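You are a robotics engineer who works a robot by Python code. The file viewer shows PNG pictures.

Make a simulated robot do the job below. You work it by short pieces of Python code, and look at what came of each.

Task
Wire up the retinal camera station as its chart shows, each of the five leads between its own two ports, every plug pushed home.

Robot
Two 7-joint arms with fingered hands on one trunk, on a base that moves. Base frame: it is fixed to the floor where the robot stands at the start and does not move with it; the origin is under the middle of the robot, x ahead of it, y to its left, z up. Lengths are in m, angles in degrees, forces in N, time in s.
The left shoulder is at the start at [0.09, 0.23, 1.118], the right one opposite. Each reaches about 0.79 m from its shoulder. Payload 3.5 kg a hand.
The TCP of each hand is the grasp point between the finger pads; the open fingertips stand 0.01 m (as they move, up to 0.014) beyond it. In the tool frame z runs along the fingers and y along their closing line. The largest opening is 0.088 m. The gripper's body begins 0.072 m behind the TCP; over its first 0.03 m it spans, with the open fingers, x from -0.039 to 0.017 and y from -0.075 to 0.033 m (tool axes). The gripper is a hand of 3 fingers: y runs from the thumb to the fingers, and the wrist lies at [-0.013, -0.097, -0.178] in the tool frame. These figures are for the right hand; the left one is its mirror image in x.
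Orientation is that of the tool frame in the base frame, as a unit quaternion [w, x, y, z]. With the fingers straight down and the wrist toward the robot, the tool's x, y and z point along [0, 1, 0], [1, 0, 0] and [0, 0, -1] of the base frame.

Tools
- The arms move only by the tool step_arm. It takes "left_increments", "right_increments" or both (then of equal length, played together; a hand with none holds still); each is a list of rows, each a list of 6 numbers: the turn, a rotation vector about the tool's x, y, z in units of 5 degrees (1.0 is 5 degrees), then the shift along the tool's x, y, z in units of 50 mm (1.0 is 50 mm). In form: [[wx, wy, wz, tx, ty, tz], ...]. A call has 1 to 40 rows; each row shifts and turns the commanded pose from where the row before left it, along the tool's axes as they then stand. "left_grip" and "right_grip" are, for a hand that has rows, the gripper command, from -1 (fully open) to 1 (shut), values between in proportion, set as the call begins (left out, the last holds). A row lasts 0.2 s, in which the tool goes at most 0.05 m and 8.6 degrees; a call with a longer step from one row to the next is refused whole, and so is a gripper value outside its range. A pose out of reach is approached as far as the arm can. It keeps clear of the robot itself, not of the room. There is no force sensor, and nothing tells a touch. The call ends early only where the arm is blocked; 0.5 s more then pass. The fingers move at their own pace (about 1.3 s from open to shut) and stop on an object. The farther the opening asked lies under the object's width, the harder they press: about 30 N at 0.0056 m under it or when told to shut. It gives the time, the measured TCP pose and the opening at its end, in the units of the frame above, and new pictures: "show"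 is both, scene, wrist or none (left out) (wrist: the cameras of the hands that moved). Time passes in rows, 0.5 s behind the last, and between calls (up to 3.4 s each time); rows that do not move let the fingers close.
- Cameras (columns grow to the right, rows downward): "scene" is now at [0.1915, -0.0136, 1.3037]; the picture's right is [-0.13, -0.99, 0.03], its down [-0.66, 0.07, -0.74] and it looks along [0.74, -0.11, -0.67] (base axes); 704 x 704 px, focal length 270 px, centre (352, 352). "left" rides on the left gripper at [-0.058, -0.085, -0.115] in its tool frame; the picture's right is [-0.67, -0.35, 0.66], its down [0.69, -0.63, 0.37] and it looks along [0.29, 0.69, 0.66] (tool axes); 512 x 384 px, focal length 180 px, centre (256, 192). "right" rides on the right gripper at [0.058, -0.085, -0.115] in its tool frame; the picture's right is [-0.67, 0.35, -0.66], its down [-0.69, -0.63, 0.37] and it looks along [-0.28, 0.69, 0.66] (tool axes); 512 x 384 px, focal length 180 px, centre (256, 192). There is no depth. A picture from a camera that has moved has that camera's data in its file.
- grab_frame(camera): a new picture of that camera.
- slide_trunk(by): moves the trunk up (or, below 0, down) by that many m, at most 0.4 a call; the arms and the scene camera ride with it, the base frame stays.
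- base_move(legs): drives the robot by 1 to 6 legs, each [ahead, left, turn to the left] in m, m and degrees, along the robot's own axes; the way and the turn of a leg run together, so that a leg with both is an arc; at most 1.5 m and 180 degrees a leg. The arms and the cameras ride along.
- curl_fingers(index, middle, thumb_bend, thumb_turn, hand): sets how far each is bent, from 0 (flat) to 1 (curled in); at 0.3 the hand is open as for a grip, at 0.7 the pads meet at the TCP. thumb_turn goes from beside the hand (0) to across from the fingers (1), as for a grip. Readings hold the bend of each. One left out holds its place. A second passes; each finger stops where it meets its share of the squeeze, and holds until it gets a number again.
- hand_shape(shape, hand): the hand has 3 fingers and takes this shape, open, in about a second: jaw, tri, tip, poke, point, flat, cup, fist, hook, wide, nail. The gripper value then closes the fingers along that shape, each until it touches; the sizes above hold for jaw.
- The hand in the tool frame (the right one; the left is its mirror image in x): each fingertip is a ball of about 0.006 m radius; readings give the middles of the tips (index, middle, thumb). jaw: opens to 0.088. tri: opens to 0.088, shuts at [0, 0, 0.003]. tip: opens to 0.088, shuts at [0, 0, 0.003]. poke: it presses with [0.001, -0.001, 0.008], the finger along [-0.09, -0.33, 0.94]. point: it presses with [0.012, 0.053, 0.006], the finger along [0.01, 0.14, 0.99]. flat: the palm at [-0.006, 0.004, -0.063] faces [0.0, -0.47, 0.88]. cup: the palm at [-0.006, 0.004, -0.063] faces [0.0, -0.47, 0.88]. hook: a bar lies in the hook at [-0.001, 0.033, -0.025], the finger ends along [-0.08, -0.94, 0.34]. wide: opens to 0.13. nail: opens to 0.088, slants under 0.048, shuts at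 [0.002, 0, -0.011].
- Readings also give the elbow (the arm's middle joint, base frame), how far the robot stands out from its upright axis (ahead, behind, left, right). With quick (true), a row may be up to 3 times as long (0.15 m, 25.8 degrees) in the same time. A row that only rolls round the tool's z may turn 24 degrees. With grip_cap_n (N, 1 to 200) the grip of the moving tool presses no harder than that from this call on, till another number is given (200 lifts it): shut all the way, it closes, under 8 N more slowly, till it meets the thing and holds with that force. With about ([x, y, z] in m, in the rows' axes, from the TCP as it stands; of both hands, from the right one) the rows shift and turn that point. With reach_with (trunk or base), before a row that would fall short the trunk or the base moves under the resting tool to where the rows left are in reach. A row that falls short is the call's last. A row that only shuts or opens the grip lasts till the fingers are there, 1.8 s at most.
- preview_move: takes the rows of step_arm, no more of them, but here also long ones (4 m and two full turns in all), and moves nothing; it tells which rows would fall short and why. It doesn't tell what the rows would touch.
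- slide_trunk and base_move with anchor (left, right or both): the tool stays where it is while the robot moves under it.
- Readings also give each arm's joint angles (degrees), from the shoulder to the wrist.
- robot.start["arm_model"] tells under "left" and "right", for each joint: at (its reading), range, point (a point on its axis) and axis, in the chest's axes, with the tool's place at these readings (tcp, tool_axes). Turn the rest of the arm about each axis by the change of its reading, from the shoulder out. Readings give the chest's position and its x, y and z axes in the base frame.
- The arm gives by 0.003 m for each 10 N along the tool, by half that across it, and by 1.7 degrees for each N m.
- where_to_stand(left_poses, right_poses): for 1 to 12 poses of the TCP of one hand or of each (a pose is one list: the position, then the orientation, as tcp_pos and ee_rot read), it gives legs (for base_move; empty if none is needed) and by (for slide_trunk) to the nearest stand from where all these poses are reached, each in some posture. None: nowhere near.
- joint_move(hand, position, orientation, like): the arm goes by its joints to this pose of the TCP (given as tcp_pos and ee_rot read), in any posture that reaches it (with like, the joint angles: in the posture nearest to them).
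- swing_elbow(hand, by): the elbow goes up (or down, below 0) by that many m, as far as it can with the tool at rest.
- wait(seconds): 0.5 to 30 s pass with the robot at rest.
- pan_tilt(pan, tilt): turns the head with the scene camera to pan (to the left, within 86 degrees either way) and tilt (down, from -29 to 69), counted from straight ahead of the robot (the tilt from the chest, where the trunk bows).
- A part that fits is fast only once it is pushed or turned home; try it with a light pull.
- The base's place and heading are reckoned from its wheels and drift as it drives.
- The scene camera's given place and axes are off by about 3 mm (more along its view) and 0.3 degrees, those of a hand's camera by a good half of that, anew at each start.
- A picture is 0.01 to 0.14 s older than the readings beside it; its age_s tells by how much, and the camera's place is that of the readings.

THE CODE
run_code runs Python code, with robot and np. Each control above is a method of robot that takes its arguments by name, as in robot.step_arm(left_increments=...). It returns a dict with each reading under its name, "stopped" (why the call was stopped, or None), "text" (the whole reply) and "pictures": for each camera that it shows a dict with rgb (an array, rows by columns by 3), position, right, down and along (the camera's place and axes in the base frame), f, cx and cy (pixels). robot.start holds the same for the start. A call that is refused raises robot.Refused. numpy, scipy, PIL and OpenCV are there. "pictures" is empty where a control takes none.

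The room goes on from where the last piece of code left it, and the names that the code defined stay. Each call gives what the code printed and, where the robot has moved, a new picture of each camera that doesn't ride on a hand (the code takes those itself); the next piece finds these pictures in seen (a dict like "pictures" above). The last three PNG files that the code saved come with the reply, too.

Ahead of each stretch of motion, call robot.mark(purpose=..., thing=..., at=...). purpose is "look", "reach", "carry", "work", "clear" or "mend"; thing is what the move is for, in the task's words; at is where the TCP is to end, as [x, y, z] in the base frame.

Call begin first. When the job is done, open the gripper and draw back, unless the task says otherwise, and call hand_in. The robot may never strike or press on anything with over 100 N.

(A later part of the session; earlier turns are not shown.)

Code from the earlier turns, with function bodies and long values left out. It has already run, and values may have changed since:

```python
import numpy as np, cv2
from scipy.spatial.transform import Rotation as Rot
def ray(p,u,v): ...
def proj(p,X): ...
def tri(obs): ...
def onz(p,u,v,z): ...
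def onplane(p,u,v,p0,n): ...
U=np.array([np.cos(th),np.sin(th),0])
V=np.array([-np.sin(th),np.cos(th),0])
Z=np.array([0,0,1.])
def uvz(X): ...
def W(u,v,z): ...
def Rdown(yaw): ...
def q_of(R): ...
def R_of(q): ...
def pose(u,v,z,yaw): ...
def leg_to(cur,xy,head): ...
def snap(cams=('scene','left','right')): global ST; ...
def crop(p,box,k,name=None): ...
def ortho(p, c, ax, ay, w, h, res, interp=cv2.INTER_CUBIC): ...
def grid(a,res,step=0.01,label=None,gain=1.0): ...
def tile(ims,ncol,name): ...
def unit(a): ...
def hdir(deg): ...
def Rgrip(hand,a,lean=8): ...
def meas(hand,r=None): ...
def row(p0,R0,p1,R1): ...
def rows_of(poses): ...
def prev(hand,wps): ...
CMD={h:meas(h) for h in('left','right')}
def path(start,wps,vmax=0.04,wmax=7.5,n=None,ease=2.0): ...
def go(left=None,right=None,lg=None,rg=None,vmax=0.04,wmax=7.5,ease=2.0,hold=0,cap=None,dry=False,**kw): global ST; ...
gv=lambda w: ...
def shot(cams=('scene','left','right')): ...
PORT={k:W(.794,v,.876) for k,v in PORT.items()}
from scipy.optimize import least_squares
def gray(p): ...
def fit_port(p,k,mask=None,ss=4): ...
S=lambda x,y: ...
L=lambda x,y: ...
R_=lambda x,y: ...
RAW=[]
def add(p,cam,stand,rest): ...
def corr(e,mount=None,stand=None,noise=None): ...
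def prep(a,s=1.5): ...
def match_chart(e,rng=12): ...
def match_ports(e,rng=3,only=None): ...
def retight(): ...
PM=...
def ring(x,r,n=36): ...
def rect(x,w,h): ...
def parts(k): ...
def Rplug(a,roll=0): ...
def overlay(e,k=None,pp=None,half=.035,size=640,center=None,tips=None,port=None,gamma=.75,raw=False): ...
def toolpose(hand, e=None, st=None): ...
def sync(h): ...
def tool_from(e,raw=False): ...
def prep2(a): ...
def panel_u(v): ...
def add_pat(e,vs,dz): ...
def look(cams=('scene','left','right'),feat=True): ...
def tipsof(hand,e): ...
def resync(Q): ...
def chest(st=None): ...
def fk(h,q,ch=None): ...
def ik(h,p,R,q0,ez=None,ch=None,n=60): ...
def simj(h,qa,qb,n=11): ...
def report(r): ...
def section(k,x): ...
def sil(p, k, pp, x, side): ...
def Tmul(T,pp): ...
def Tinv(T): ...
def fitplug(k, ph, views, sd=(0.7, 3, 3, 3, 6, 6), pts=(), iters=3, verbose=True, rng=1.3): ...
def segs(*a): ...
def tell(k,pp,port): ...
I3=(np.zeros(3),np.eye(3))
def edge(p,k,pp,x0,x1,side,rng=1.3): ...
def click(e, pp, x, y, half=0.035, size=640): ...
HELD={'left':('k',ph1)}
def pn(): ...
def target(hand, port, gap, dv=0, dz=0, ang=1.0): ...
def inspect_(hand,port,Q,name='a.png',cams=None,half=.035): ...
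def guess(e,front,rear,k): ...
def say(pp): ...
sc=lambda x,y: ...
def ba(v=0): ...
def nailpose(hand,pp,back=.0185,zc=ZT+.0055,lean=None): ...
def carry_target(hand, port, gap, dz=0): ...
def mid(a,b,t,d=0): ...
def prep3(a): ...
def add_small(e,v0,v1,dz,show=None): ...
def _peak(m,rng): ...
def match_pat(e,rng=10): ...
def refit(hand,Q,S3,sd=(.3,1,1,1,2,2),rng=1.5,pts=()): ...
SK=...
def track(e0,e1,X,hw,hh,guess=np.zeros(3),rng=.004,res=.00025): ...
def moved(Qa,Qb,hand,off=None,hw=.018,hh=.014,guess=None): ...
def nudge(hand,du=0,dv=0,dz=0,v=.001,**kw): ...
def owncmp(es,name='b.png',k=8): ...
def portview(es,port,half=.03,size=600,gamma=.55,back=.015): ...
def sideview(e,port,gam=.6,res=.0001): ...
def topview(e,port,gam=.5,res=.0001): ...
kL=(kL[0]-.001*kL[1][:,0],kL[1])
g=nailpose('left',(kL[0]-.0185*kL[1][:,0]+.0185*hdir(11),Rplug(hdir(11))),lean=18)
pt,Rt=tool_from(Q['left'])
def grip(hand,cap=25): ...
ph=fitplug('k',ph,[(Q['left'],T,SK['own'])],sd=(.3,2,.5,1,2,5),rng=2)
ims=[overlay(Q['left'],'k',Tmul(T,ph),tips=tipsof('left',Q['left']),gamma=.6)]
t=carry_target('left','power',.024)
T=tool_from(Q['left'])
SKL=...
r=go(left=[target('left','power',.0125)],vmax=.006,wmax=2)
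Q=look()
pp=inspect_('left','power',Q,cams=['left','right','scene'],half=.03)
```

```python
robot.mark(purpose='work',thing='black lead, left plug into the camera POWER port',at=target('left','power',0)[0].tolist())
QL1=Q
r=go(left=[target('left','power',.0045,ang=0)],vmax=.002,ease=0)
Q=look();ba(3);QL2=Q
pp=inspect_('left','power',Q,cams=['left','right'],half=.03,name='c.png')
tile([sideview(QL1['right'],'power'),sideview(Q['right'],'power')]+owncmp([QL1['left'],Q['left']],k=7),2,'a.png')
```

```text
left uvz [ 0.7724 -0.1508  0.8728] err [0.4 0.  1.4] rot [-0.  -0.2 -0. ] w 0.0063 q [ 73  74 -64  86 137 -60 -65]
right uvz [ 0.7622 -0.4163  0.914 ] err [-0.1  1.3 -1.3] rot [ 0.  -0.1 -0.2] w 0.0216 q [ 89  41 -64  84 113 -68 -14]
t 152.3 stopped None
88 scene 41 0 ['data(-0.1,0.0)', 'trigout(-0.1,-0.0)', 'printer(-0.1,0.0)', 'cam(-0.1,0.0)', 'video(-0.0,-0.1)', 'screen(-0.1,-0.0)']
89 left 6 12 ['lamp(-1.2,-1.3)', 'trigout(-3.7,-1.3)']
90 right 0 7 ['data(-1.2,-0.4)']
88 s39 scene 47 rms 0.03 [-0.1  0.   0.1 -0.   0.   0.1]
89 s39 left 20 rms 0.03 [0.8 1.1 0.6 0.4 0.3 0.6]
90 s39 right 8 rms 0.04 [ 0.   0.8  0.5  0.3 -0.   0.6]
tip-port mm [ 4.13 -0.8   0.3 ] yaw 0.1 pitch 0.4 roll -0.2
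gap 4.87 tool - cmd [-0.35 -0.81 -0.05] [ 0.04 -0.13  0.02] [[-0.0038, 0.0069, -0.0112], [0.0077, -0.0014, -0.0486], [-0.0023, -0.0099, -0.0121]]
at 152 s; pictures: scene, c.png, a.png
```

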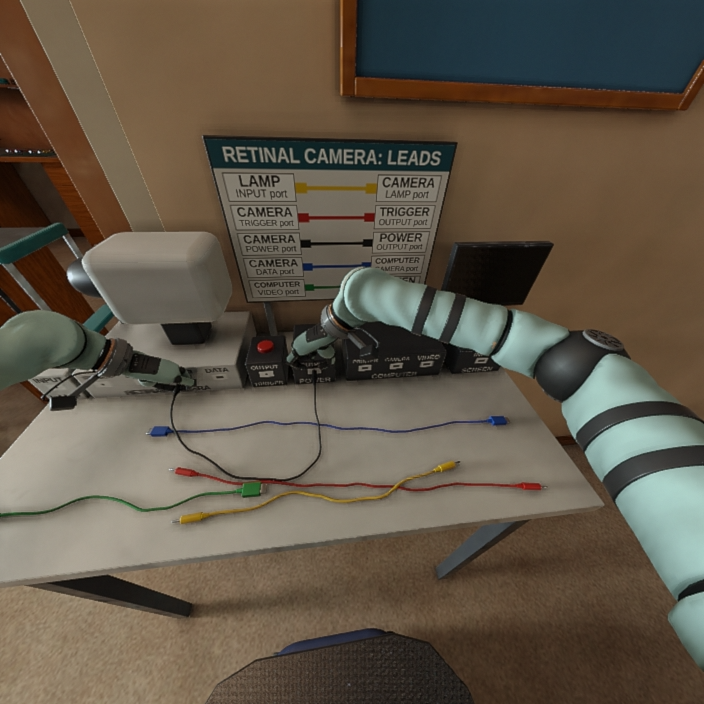

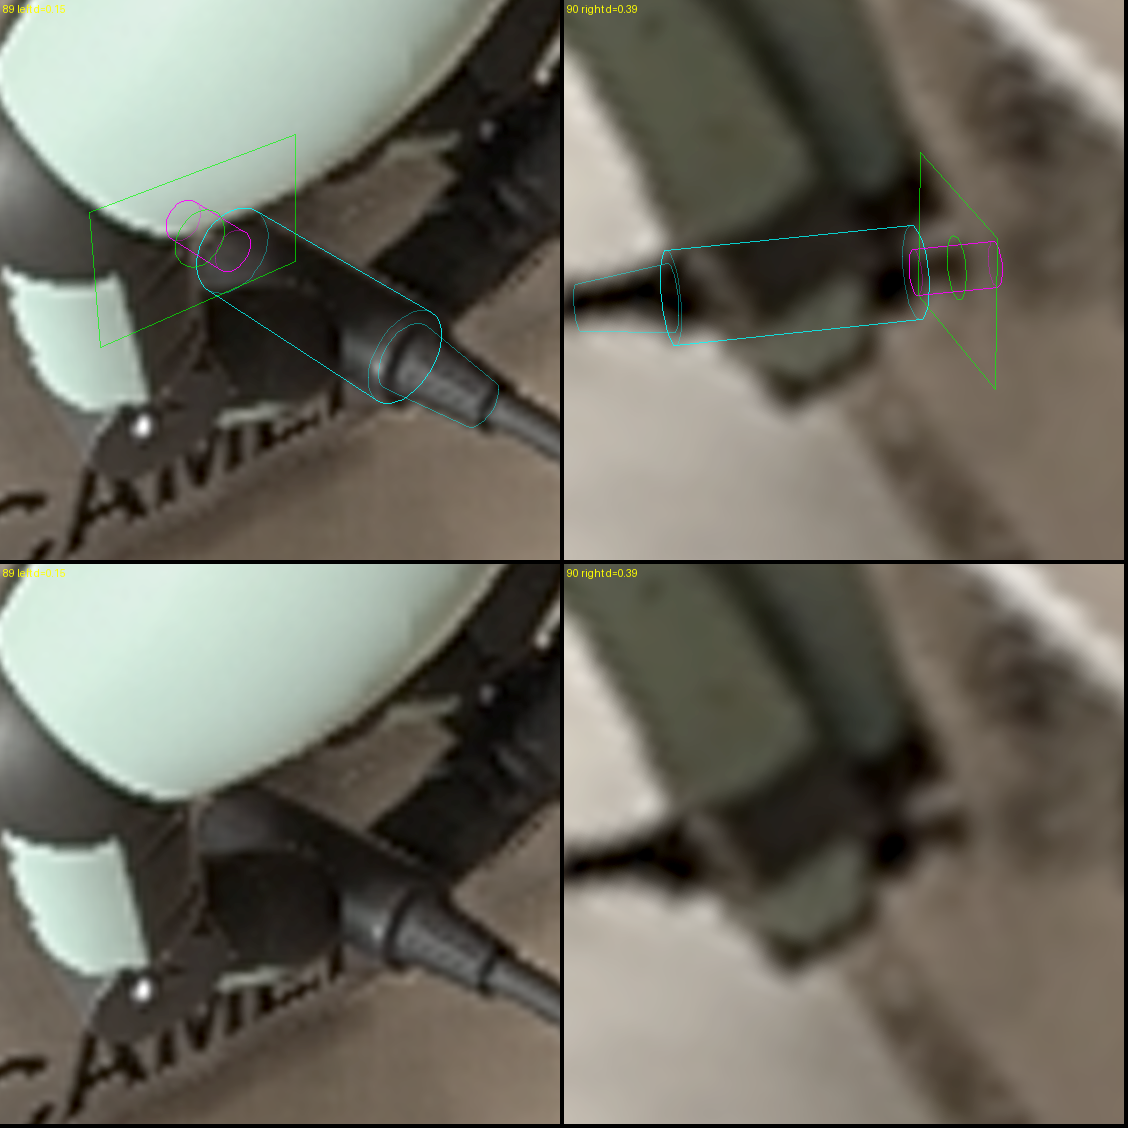

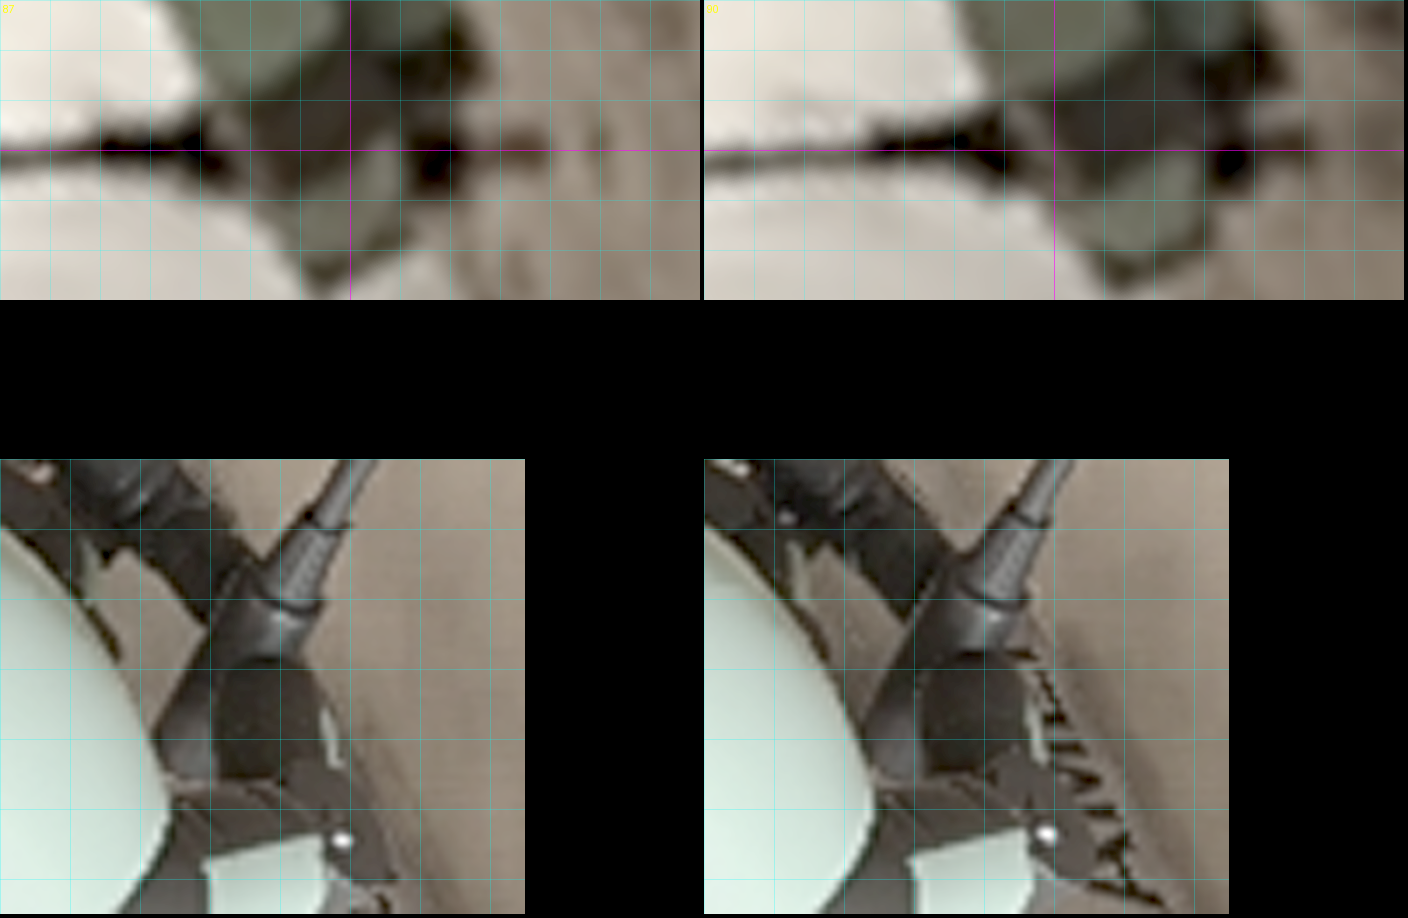

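```python
r=nudge('left',.0085,dv=.0006,v=.0014)
Q=look();ba(0);QL3=Q
pp=inspect_('left','power',Q,cams=['left','right'],half=.03,name='c.png')
home=lambda port:(PORT[port].copy(),Rplug(pn()))
tile([overlay(Q[c],'k',home('power'),half=.03,size=560,gamma=.6) for c in('left','right','scene')],3,'c.png')
tile([sideview(QL2['right'],'power'),sideview(Q['right'],'power')],2,'a.png')
```

```text
left uvz [ 0.7781 -0.1518  0.8707] err [-2.4 -1.5 -0.7] rot [ 0.1 -0.2 -0. ] w 0.0065 q [ 73  73 -64  84 137 -61 -66]
right uvz [ 0.7622 -0.4166  0.914 ] err [-0.2  1.  -1.3] rot [ 0.  -0.1 -0.2] w 0.0216 q [ 89  41 -64  83 113 -68 -14]
t 154.4 stopped None
91 scene 43 0 ['data(0.0,-0.0)', 'trigout(0.0,-0.1)', 'printer(0.0,0.0)', 'cam(0.0,-0.0)', 'video(0.0,-0.1)', 'screen(0.0,-0.0)']
92 left 8 13 ['lamp(-0.3,-1.1)', 'trigout(-1.7,-1.2)', 'printer(-4.4,-1.6)']
93 right 0 7 ['data(-0.4,-0.6)']
tip-port mm [10.34 -0.33 -0.13] yaw -0.0 pitch 0.3 roll -0.1
gap -1.34 tool - cmd [-2.65 -0.86 -0.63] [ 0.11 -0.09 -0.1 ] [[-0.003, 0.0073, -0.0116], [0.0077, -0.0014, -0.0486], [-0.0025, -0.0103, -0.0135]]
at 154 s; pictures: scene, c.png, a.png
```

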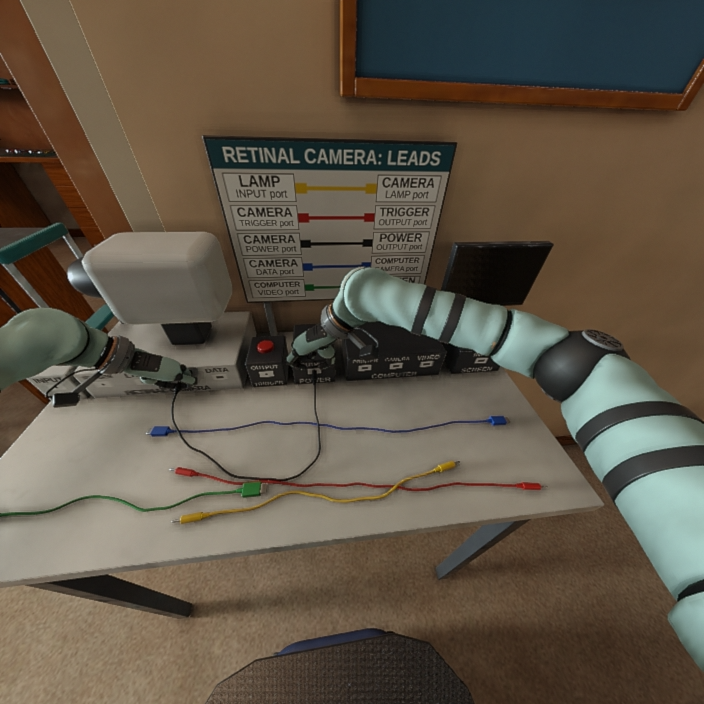

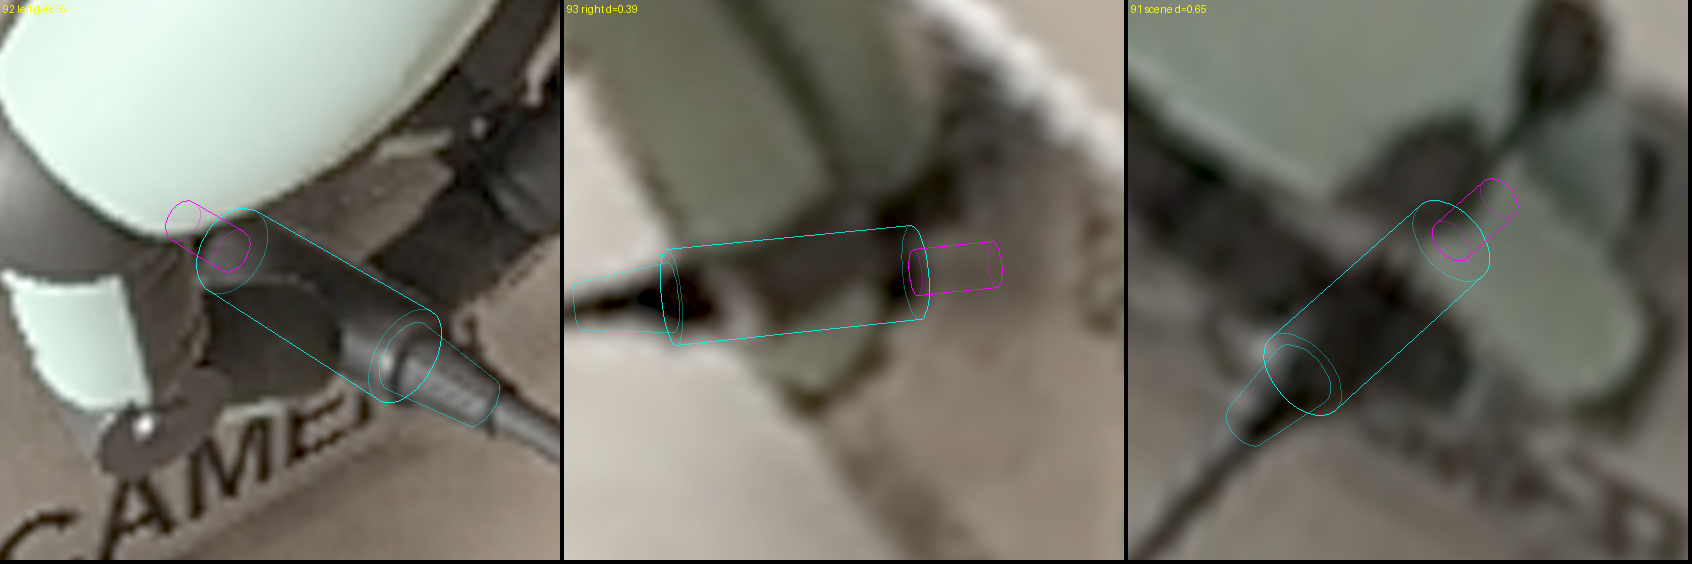

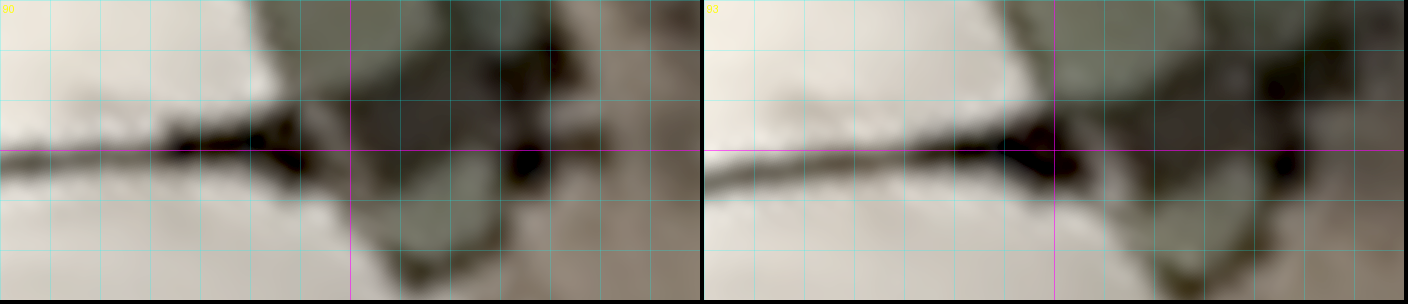

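```python
robot.mark(purpose='work',thing='black lead, light pull on the left plug',at=(CMD['left'][0]-.0065*U).tolist())
r=nudge('left',-.0065,v=.0014,lg=1.0,cap=3)
Q=look();ba(0)
print(uvz(tool_from(Q['left'])[0]-CMD['left'][0])*1e3,uvz(tool_from(Q['left'])[0]-tool_from(QL3['left'])[0])*1e3)
tile([overlay(Q[c],'k',home('power'),half=.03,size=560,gamma=.6) for c in('left','right')],3,'c.png')
crop(Q['scene']['raw'],(100,330,600,560),3.8,'a.png')
```

```text
left uvz [ 0.7746 -0.1508  0.8729] err [ 0.6 -0.6  1.5] rot [-0.  -0.1  0.1] w 0.0075 q [ 73  74 -64  86 137 -61 -65]
right uvz [ 0.7613 -0.4165  0.9142] err [-1.1  1.1 -1.1] rot [ 0.  -0.1 -0.2] w 0.0216 q [ 89  41 -64  84 113 -68 -14]
t 155.6 stopped None
94 scene 43 0 ['data(0.1,-0.0)', 'trigout(0.1,-0.1)', 'printer(0.0,-0.1)', 'cam(0.0,-0.1)', 'video(0.0,-0.2)', 'screen(0.0,0.1)']
95 left 7 12 ['lamp(-1.3,0.9)', 'trigout(-1.0,1.0)']
96 right 0 7 ['data(3.4,0.5)', 'trigout(2.5,0.2)']
[ 1.0166 -0.2137  0.2712] [-2.8491  0.7204  0.8633]
at 156 s; pictures: scene, c.png, a.png
```

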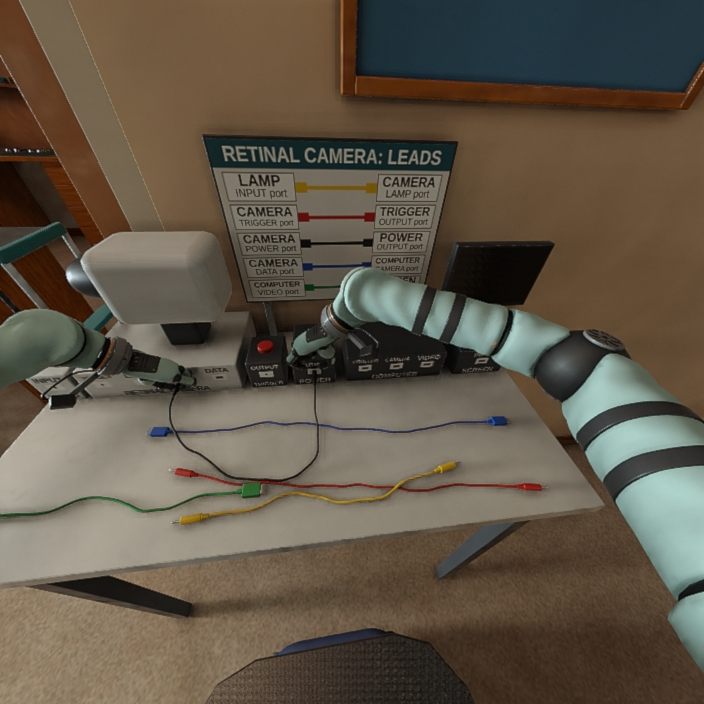

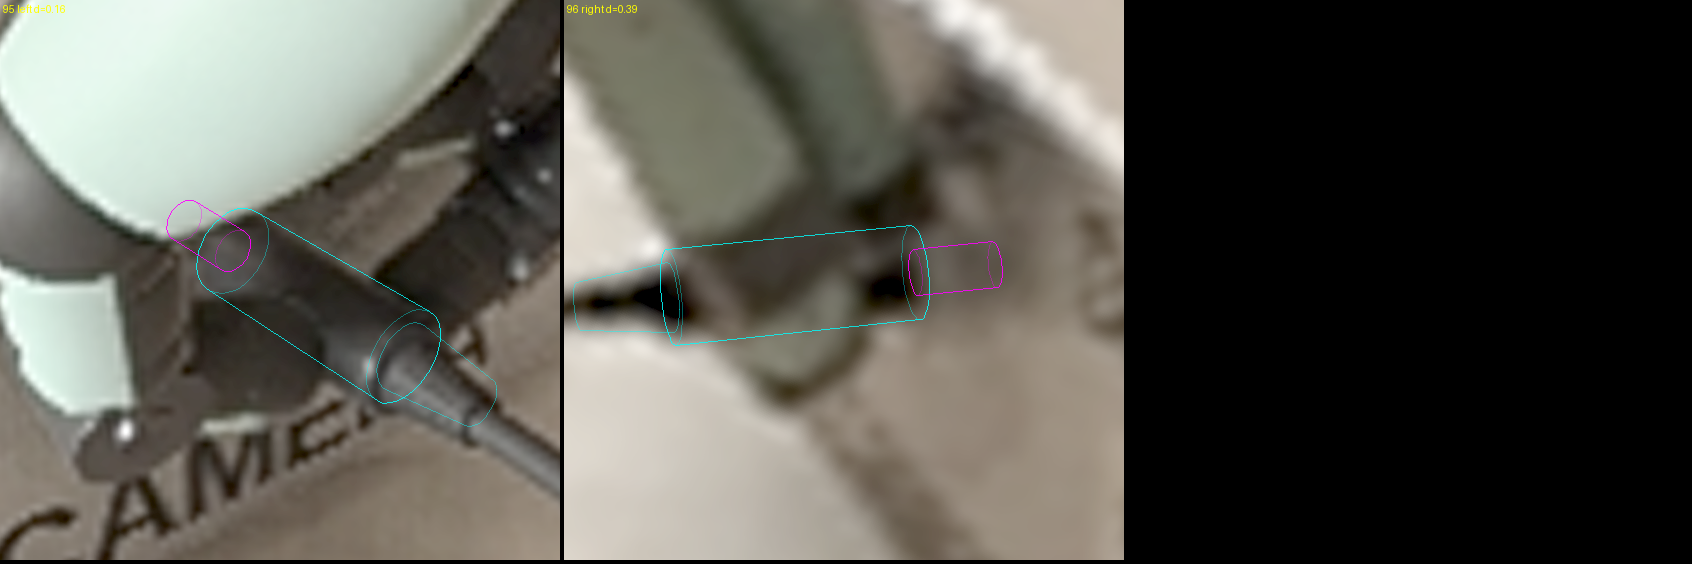

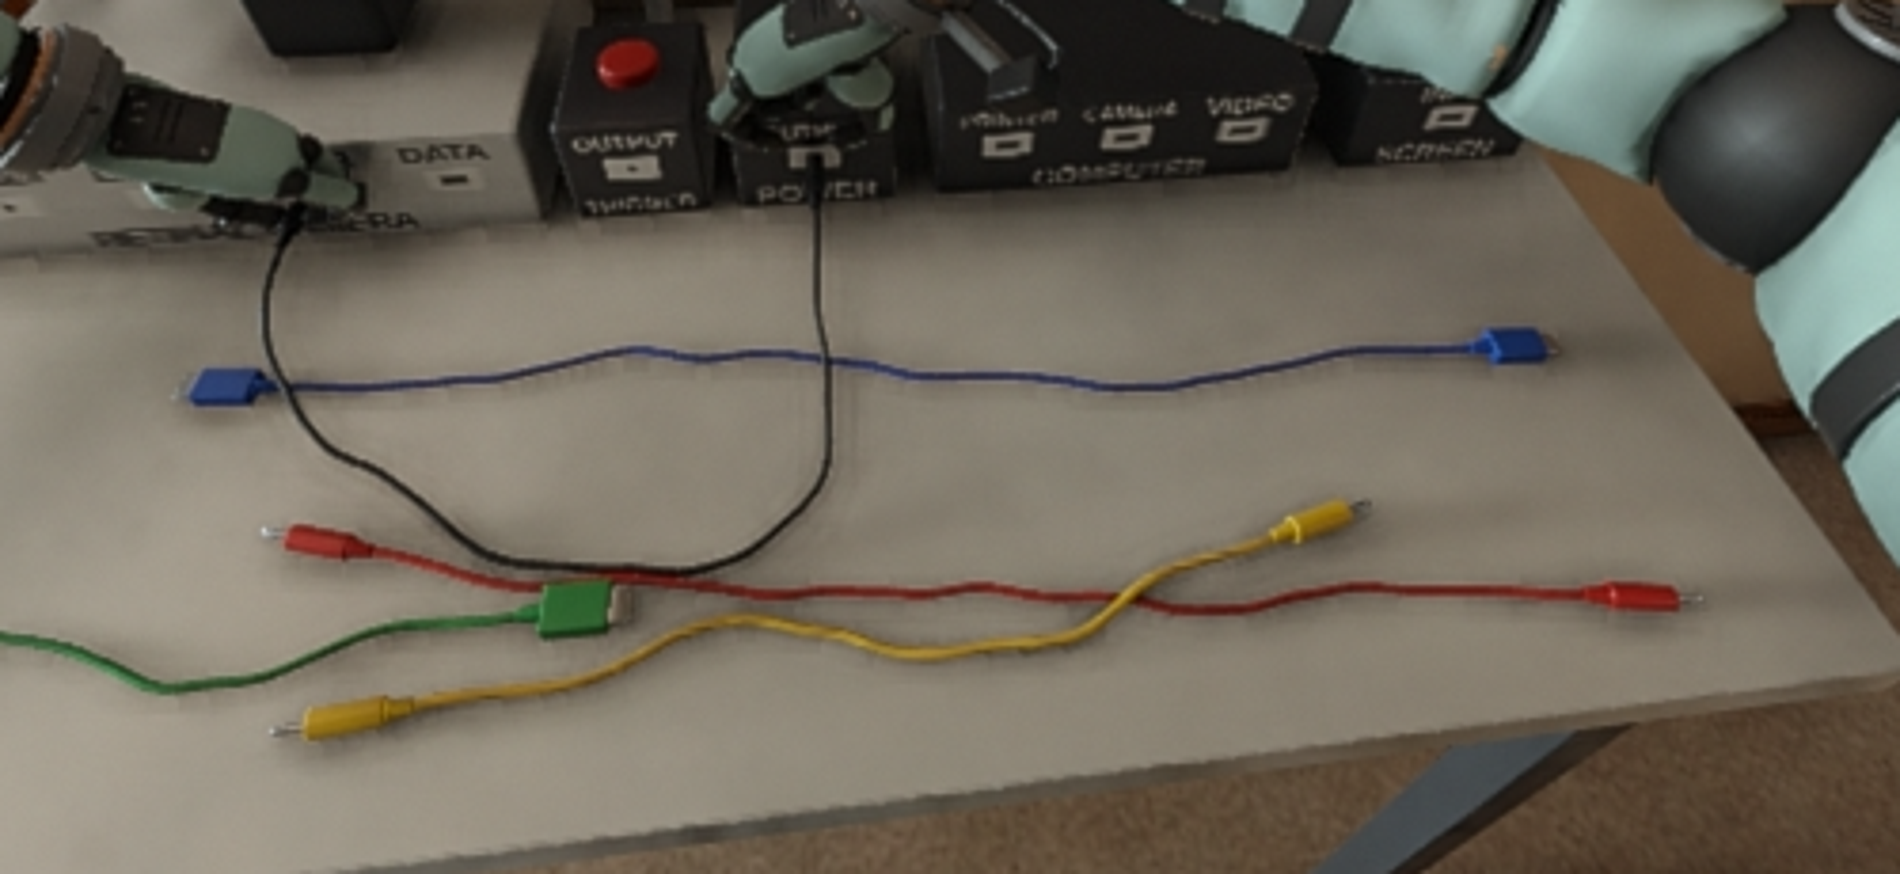

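```python
del HELD['left']
sc2=lambda x,y:(100+x/3.8,330+y/3.8)
bL=guess(Q['scene'],sc2(196,386),sc2(257,386),'b');bR=guess(Q['scene'],sc2(1545,345),sc2(1487,346),'b')
def fitdims(k,pp,es,keys,n=3):
    # fit pose (on the table) and dimensions to silhouette edges
    m=PM[k];L=m['L']*1e3
    sg=segs((-L+3,-L+9,'b'),(-L+10,-10,'b'),(-9,-3,'b'),(-L-8,-L-3,'b'))
    for it in range(n):
        ob=[(corr(e),(a+b)/2e3,sd,edge(corr(e),k,pp,a,b,sd,2.0),e['id']) for e in es for a,b,sd in sg];ob=[o for o in ob if o[3]]
        m0={q:m[q] for q in keys}
        def ap(x):
            for i,q in enumerate(keys):m[q]=m0[q]+x[3+i]*1e-3
            return (pp[0]+pp[1]@np.r_[0,x[0],x[1]]*1e-3,pp[1]@Rot.from_rotvec([0,0,np.radians(x[2])]).as_matrix())
        def res(x):
            p2=ap(x);r=[]
            for p,xm,sd,o,_ in ob:s_,n_=sil(p,k,p2,xm,sd);r.append((o[0]-s_)@n_/.2)
            return np.r_[r,x/3]
        sol=least_squares(res,np.zeros(3+len(keys)),loss='soft_l1',jac=lambda x:np.stack([(res(x+d)-res(x-d))/.02 for d in np.eye(len(x))*.01],1));pp=ap(sol.x)
    print(k,{q:round(m[q]*1e3,2) for q in keys},'rms',np.sqrt((sol.fun**2).mean()).round(2));say(pp);return pp
PM['b'].update(sr=.004,sr2=.003,cr=.002)
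bL=fitdims('b',bL,[RAW[i] for i in(16,26,7,9,6,3)],['w','h','sr','sr2'])
bR=fitdims('b',bR,[RAW[i] for i in(17,20,18,6,94)],[])
tile([overlay(RAW[i],'b',bL,half=.03,size=560) for i in(16,7,9)]+[overlay(RAW[i],'b',bR,half=.03,size=560) for i in(17,20,94)],3,'a.png')
```

```text
b {'w': np.float64(16.65), 'h': np.float64(7.68), 'sr': np.float64(4.23), 'sr2': np.float64(3.28)} rms 1.64
front [ 0.6951 -0.1146  0.8453] heading 86.5 pitch 0.0 roll -0.0
code7:4: RuntimeWarning: invalid value encountered in divide
  def unit(a): a=np.asarray(a,float);return a/np.linalg.norm(a)
b {} rms 0.83
front [ 0.6519 -0.7956  0.8448] heading -94.0 pitch 0.0 roll 0.0
at 156 s; pictures: a.png
```

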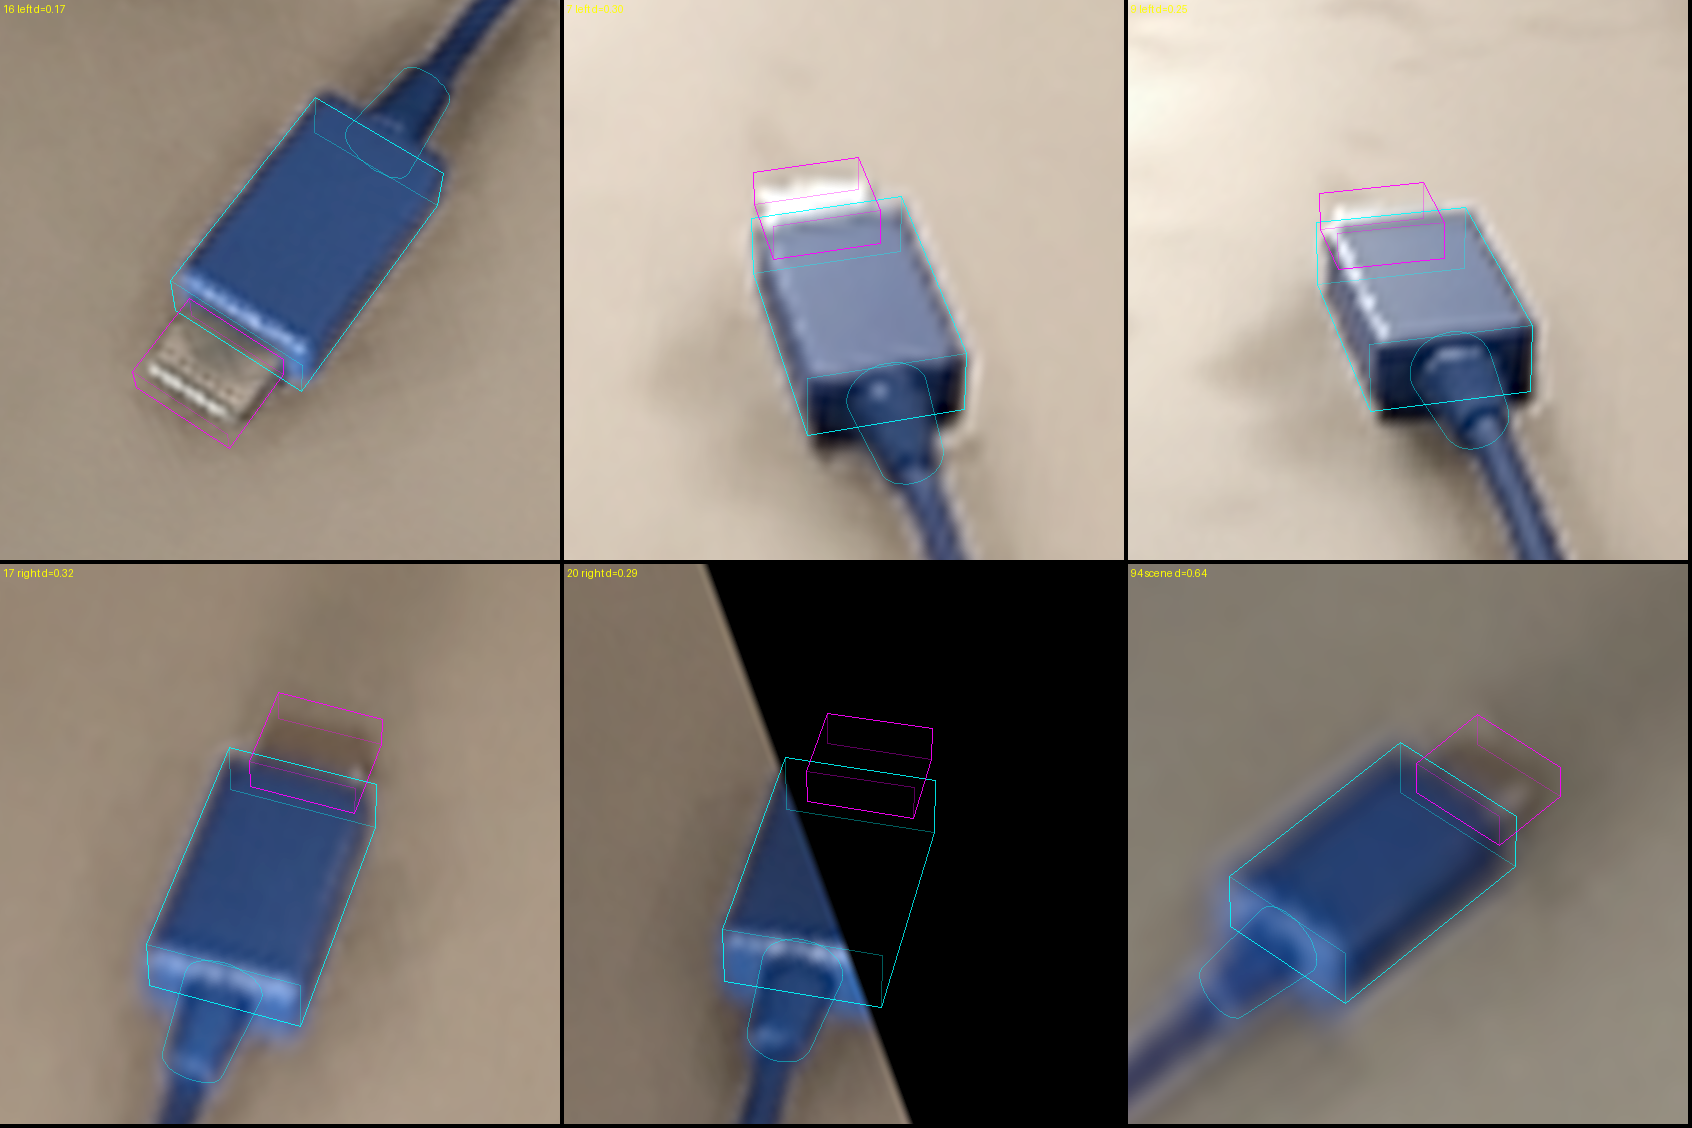

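```python
def rrect(x,w,h,rc):
    out=[]
    for sy,sz,a0 in((1,1,0),(-1,1,90),(-1,-1,180),(1,-1,270)):
        for a in np.radians(a0+np.linspace(0,90,7)):out.append([x,sy*(w/2-rc)+rc*np.cos(a),sz*(h/2-rc)+rc*np.sin(a)])
    return np.array(out)
_section=section
def section(k,x):
    m=PM[k]
    if m['kind']=='box' and x>=-m['L']:return rrect(x,m['w'],m['h'],.0015) if x<=0 else rrect(x,m['pw'],m['ph'],.0005)
    return _section(k,x)
def parts(k):
    m=PM[k];L=m['L']
    return [[section(k,0),section(k,-L)],[section(k,1e-6),section(k,m['pl'])],[section(k,-L-1e-6),section(k,-L-.00999)]]
PM['b'].update(h=.009,pl=.009,pw=.0116,ph=.0043)
bL=(bL[0]-.0008*bL[1][:,0],bL[1]);bR=(bR[0]-.001*bR[1][:,0],bR[1])
bL=fitdims('b',bL,[RAW[i] for i in(16,26,7,9,6,3)],['w','h','sr','sr2'])
bR=fitdims('b',bR,[RAW[i] for i in(17,6,94)],[])
LEAN=18
gR=nailpose('right',bR,back=.018)
robot.mark(purpose='clear',thing='black lead, left plug',at=(CMD['left'][0]+.045*Z-.015*U).tolist())
r=go(left=[CMD['left']],lg=gv(.027),cap=20,ease=0,hold=1)
resync({'right':Q['right']})
robot.mark(purpose='reach',thing='blue lead, right plug',at=gR[0].tolist())
p,R=CMD['left'];hov=(gR[0]+.035*Z,gR[1])
wl=[(p+.025*Z-.006*U,R),(W(.735,-.19,.92),Rgrip('left',hdir(10),LEAN))]
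wr=[(W(.715,-.56,.92),mid(CMD['right'],hov,.4)[1]),hov]
go(left=wl,right=wr,dry=True)
```

```text
b {'w': np.float64(16.89), 'h': np.float64(9.41), 'sr': np.float64(4.19), 'sr2': np.float64(3.23)} rms 1.07
front [ 0.6951 -0.1154  0.8453] heading 86.7 pitch 0.0 roll -0.0
b {} rms 0.87
front [ 0.652  -0.7946  0.8449] heading -94.0 pitch 0.0 roll 0.0
left uvz [ 0.7751 -0.1516  0.8728] err [ 1.1 -1.3  1.4] rot [-0.  -0.1  0.1] w 0.0266 q [ 73  74 -64  86 137 -61 -65]
right uvz [ 0.761  -0.4165  0.9144] err [-1.4  1.  -0.9] rot [ 0.  -0.1 -0.2] w 0.0216 q [ 89  41 -64  84 113 -68 -14]
t 157.2 stopped None
right cmd moved by [ 0.1  0.  -0.6] [-0.02  0.03 -0.04]
15 every row is in reach
left fingertips at the last pose, as now bent (base frame): [[0.756, -0.11, 0.931], [0.748, -0.089, 0.961], [0.744, -0.073, 0.931]]
right fingertips at the last pose, as now bent (base frame): [[0.768, -0.68, 0.879], [0.748, -0.681, 0.91], [0.733, -0.683, 0.88]]
at 157 s; pictures: scene
```

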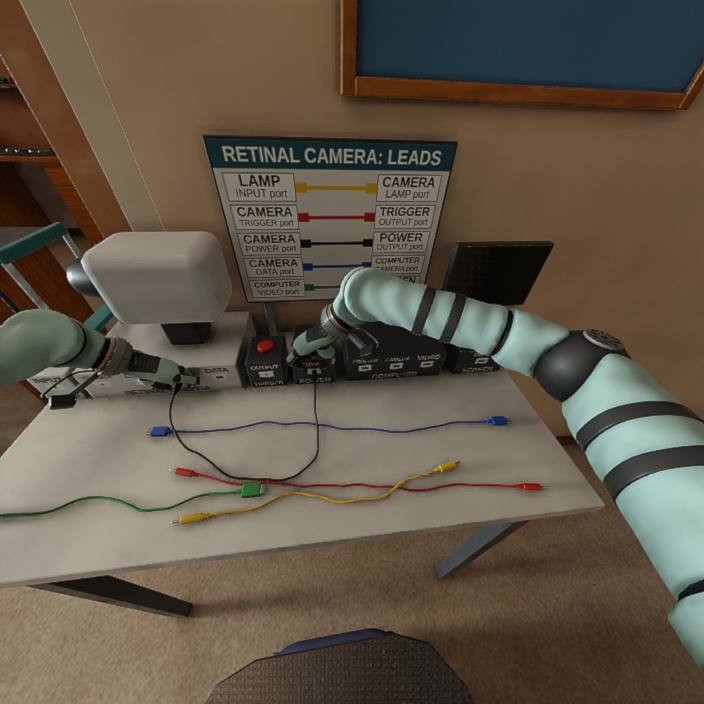

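```python
wl=[(p+.025*Z-.006*U,R),(W(.725,-.18,.925),Rgrip('left',hdir(30),LEAN)),(W(.693,-.215,.915),Rgrip('left',hdir(87),LEAN))]
r=go(left=wl,right=wr,rg=gv(.028))
Q=look();ba(3);resync(Q)
BB=segs((-24,-18,'b'),(-17,-10,'b'),(-9,-3,'b'),(-35,-30,'b'))
bR=fitplug('b',bR,[(Q['right'],I3,segs((-24,-18,'b'),(-17,-10,'b'),(-9,-4,'^'),(-35,-30,'b'))),(RAW[94],I3,BB),(RAW[17],I3,BB)],sd=(.3,2,.5,1,1,3));say(bR)
tile([overlay(Q['right'],'b',bR,tips=tipsof('right',Q['right']),half=.045),overlay(Q['left'],'k',home('power'),gamma=.6),overlay(Q['scene'],'k',home('power'),gamma=.6)],3,'a.png')
```

```text
left uvz [ 0.693  -0.2148  0.9153] err [-0.   0.2  0.3] rot [ 0.1 -0.1 -0. ] w 0.0266 q [  96   69  -83  126   83 -102  106]
right uvz [ 0.6535 -0.7804  0.8699] err [ 0.7  1.6 -0.5] rot [ 0.1 -0.2  0.1] w 0.027 q [ 73  94 -76 133  66 -84  95]
t 161.4 stopped None
97 scene 47 0 ['data(-0.0,-0.1)', 'trigout(-0.0,-0.0)', 'printer(0.2,-0.2)', 'cam(0.0,-0.2)', 'video(0.0,-0.2)', 'screen(-0.1,0.1)']
98 left 1 20 ['lampin(-0.9,0.1)', 'data(-0.3,0.3)', 'trigout(0.2,0.2)']
99 right 0 1 ['video(0.8,0.2)', 'screen(1.7,0.4)']
97 s43 scene 53 rms 0.03 [ 0. -0.  0.  0.  0.  0.]
98 s43 left 24 rms 0.02 [-0.6 -0.1  0.4 -0.2  0.4 -0.4]
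99 s43 right 3 rms 0.03 [-1.  -0.7  0.2  0.3  0.2 -1.1]
left cmd moved by [-0.1 -0.9 -0.2] [ 0.01  0.   -0.21]
right cmd moved by [ 2.1  2.  -0.4] [ 0.15 -0.16  0.2 ]
change [ 0.04  0.19  0.01  0.47 -0.13  0.11] +- [0.3  0.21 0.29 0.98 0.81 0.59] tip sd [0.29 0.38]
99:-21^-0.03 99:-21v-0.02 99:-14^0.02 99:-14v-0.07 99:-6^-0.01 99:-32^-0.52 99:-32v-0.55 94:-21^0.02 94:-21v0.06 94:-14^0.07 94:-14v-0.01 94:-6^0.00 94:-6v0.04 94:-32^-0.20 94:-32v-0.16 17:-21^-0.16 17:-21v-0.04 17:-14^-0.17 17:-14v-0.07 17:-6^-0.15 17:-6v-0.21 17:-32^-0.31 17:-32v-0.33
front [ 0.6522 -0.7947  0.8449] heading -93.9 pitch 0.1 roll 0.5
at 161 s; pictures: scene, a.png
```

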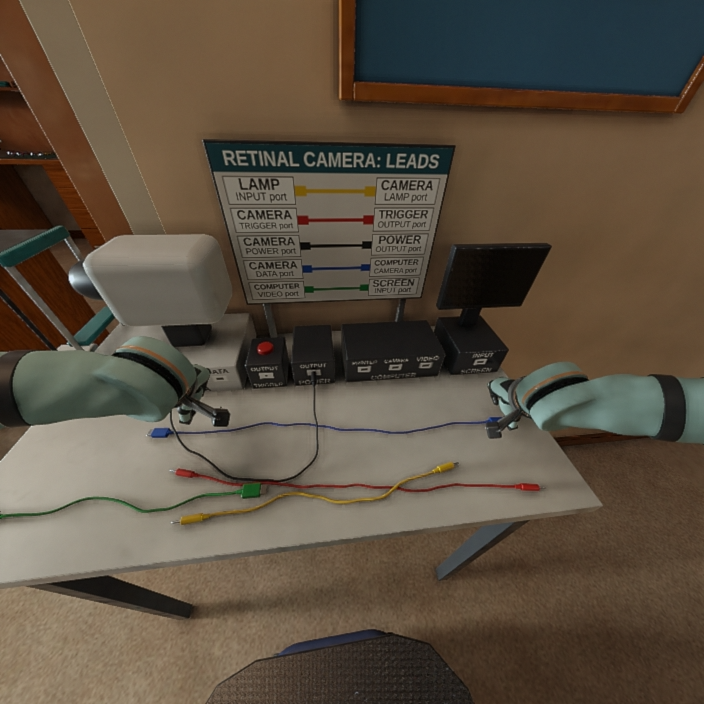

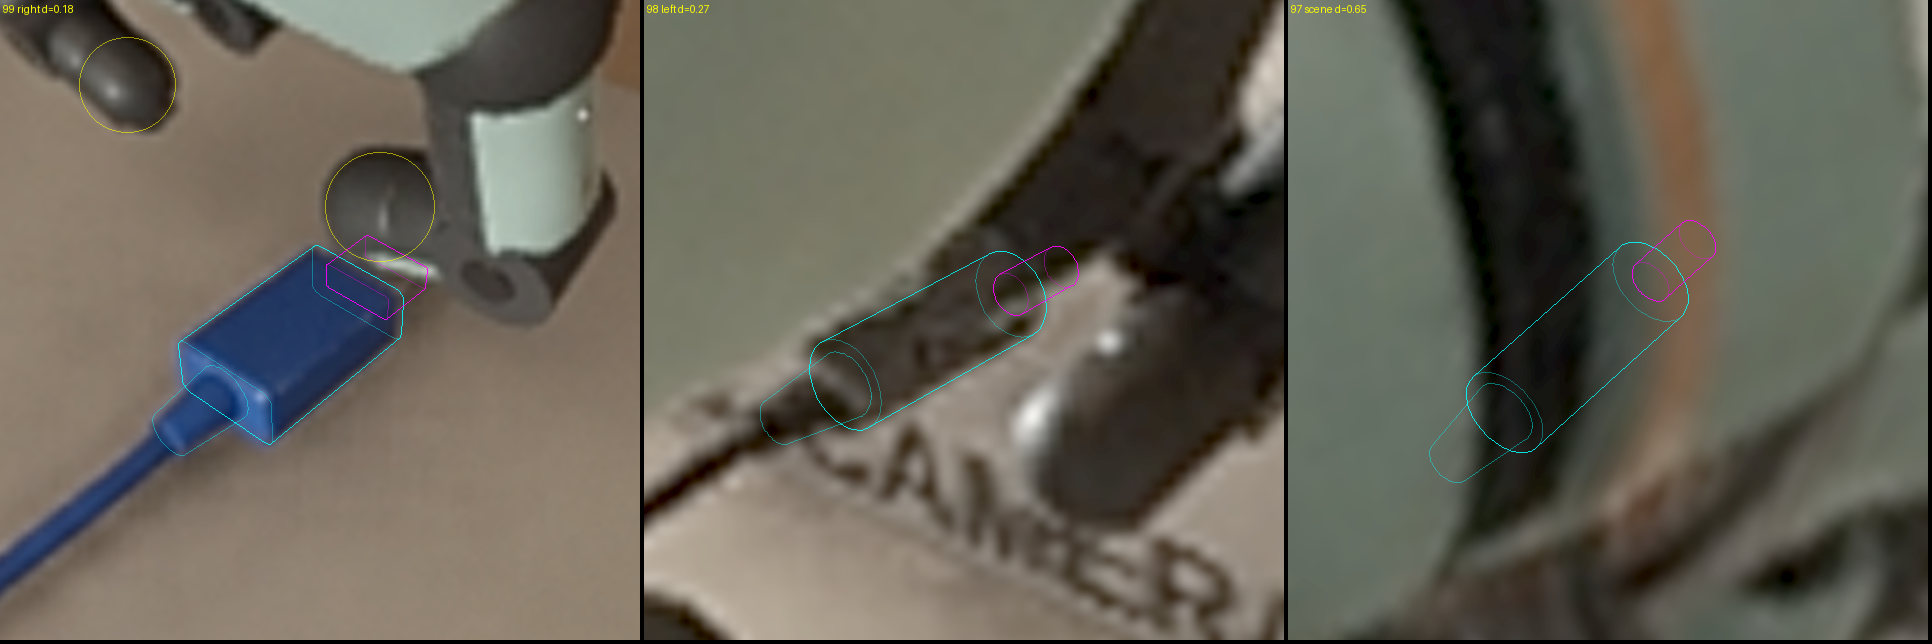

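```python
PM['b'].update(sr=.0038,sr2=.0028)
gR=nailpose('right',bR,back=.018)
r=go(right=[gR],vmax=.01,wmax=3)
r=grip('right')
Q=look(('right',));ba(0);T=tool_from(Q['right']);print('dev',uvz(T[0]-gR[0])*1e3)
OWNB=segs((-36,-33,'b'),(-33,-30,'b'),(-26,-24,'v'),(-14,-10,'^'),(-10,-6,'^'),(-26,-22,'^'))
ph=fitplug('b',Tmul(Tinv(T),bR),[(Q['right'],T,OWNB)],sd=(.3,2,.3,1,1,3),rng=2);HELD['right']=('b',ph)
ims=[overlay(Q['right'],'b',Tmul(T,ph),tips=tipsof('right',Q['right']),gamma=.6)]
assert r['right_grip_width']>.01
robot.mark(purpose='carry',thing='blue lead, drawn clear under the black cord',at=(gR[0]+.025*Z-.10*V).tolist())
w=[(gR[0]+.016*Z-.004*V,gR[1]),(gR[0]+.025*Z-.10*V+.01*U,gR[1])]
go(right=w,vmax=.016,dry=True)
r=go(right=w,vmax=.016)
Q=look();ba(3);resync(Q)
ims.append(overlay(Q['right'],'b',Tmul(tool_from(Q['right']),ph),gamma=.6));tile(ims,2,'a.png')
crop(Q['left']['raw'],(0,0,512,384),2.5,'l.png')
```

```text
left uvz [ 0.6927 -0.2144  0.9154] err [-0.1  1.5  0.6] rot [ 0.1 -0.1  0.2] w 0.0266 q [  96   69  -83  126   83 -102  106]
right uvz [ 0.6505 -0.7829  0.8374] err [-2.6 -0.8  2. ] rot [ 0.1 -0.2  0. ] w 0.0277 q [ 68  92 -77 131  59 -82  97]
t 162.9 stopped None
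left uvz [ 0.6928 -0.2144  0.9153] err [-0.   1.6  0.5] rot [ 0.1 -0.1  0.2] w 0.0266 q [  96   69  -83  126   83 -102  106]
right uvz [ 0.6504 -0.7828  0.8371] err [-2.6 -0.7  1.7] rot [ 0.2 -0.4 -0.2] w 0.0139 q [ 68  92 -77 131  59 -82  97]
t 164.4 stopped None
left uvz [ 0.6926 -0.2143  0.9153] err [-0.2  1.6  0.5] rot [ 0.1 -0.1  0.2] w 0.0266 q [  96   69  -83  126   83 -101  106]
right uvz [ 0.6499 -0.783   0.8375] err [-3.1 -0.9  2.1] rot [ 0.2 -0.4 -0.2] w 0.0126 q [ 68  92 -77 131  59 -82  97]
t 165.3 stopped None
widths 0.0139 0.0126 [[0.0032, 0.0105, -0.0107], [-0.0072, -0.0013, -0.0493], [0.0023, -0.0138, -0.0119]]
100 right 0 0 ['video(1.0,0.6)', 'screen(0.7,0.9)']
dev [-1.4875 -0.4041  2.2124]
change [ 0.01 -1.01 -0.06 -0.34 -0.17  1.24] +- [0.3  0.42 0.3  1.02 0.95 1.02] tip sd [0.49 0.34]
100:-34^-0.08 100:-34v0.11 100:-32^0.06 100:-32v0.25 100:-25v-0.84 100:-12^-0.03 100:-8^-0.15 100:-24^0.21
10 every row is in reach
right fingertips at the last pose, as now bent (base frame): [[0.783, -0.779, 0.87], [0.77, -0.778, 0.909], [0.758, -0.782, 0.871]]
left uvz [ 0.6929 -0.2148  0.9153] err [0.  1.2 0.5] rot [ 0.1 -0.1  0.2] w 0.0266 q [  96   69  -83  126   83 -102  106]
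right uvz [ 0.6601 -0.8828  0.8598] err [-3.  -0.7 -0.6] rot [ 0.2 -0.2  0. ] w 0.0114 q [ 65 105 -76 122  60 -58  75]
t 167.8 stopped None
101 scene 48 0 ['data(-0.0,-0.1)', 'trigout(-0.0,0.0)', 'printer(0.1,-0.2)', 'cam(0.1,-0.2)', 'video(0.1,-0.2)', 'screen(-0.0,0.1)']
102 left 1 20 ['lampin(-0.7,0.2)', 'data(-0.2,0.3)', 'trigout(0.2,0.3)']
103 right 0 0 ['screen(-0.8,-0.2)']
101 s47 scene 54 rms 0.03 [ 0.  -0.   0.  -0.1  0.1  0. ]
102 s47 left 24 rms 0.02 [-0.6 -0.   0.3 -0.4  0.3 -0.5]
103 s47 right 1 rms 0.00 [-0.   0.6  0.1  0.2 -0.1  0.5]
left cmd moved by [-0.1  0.1 -0.1] [ 0.    0.01 -0.01]
right cmd moved by [-2.4 -1.2 -0.2] [ 0.27 -0.15  0.18]
at 168 s; pictures: scene, a.png, l.png
```

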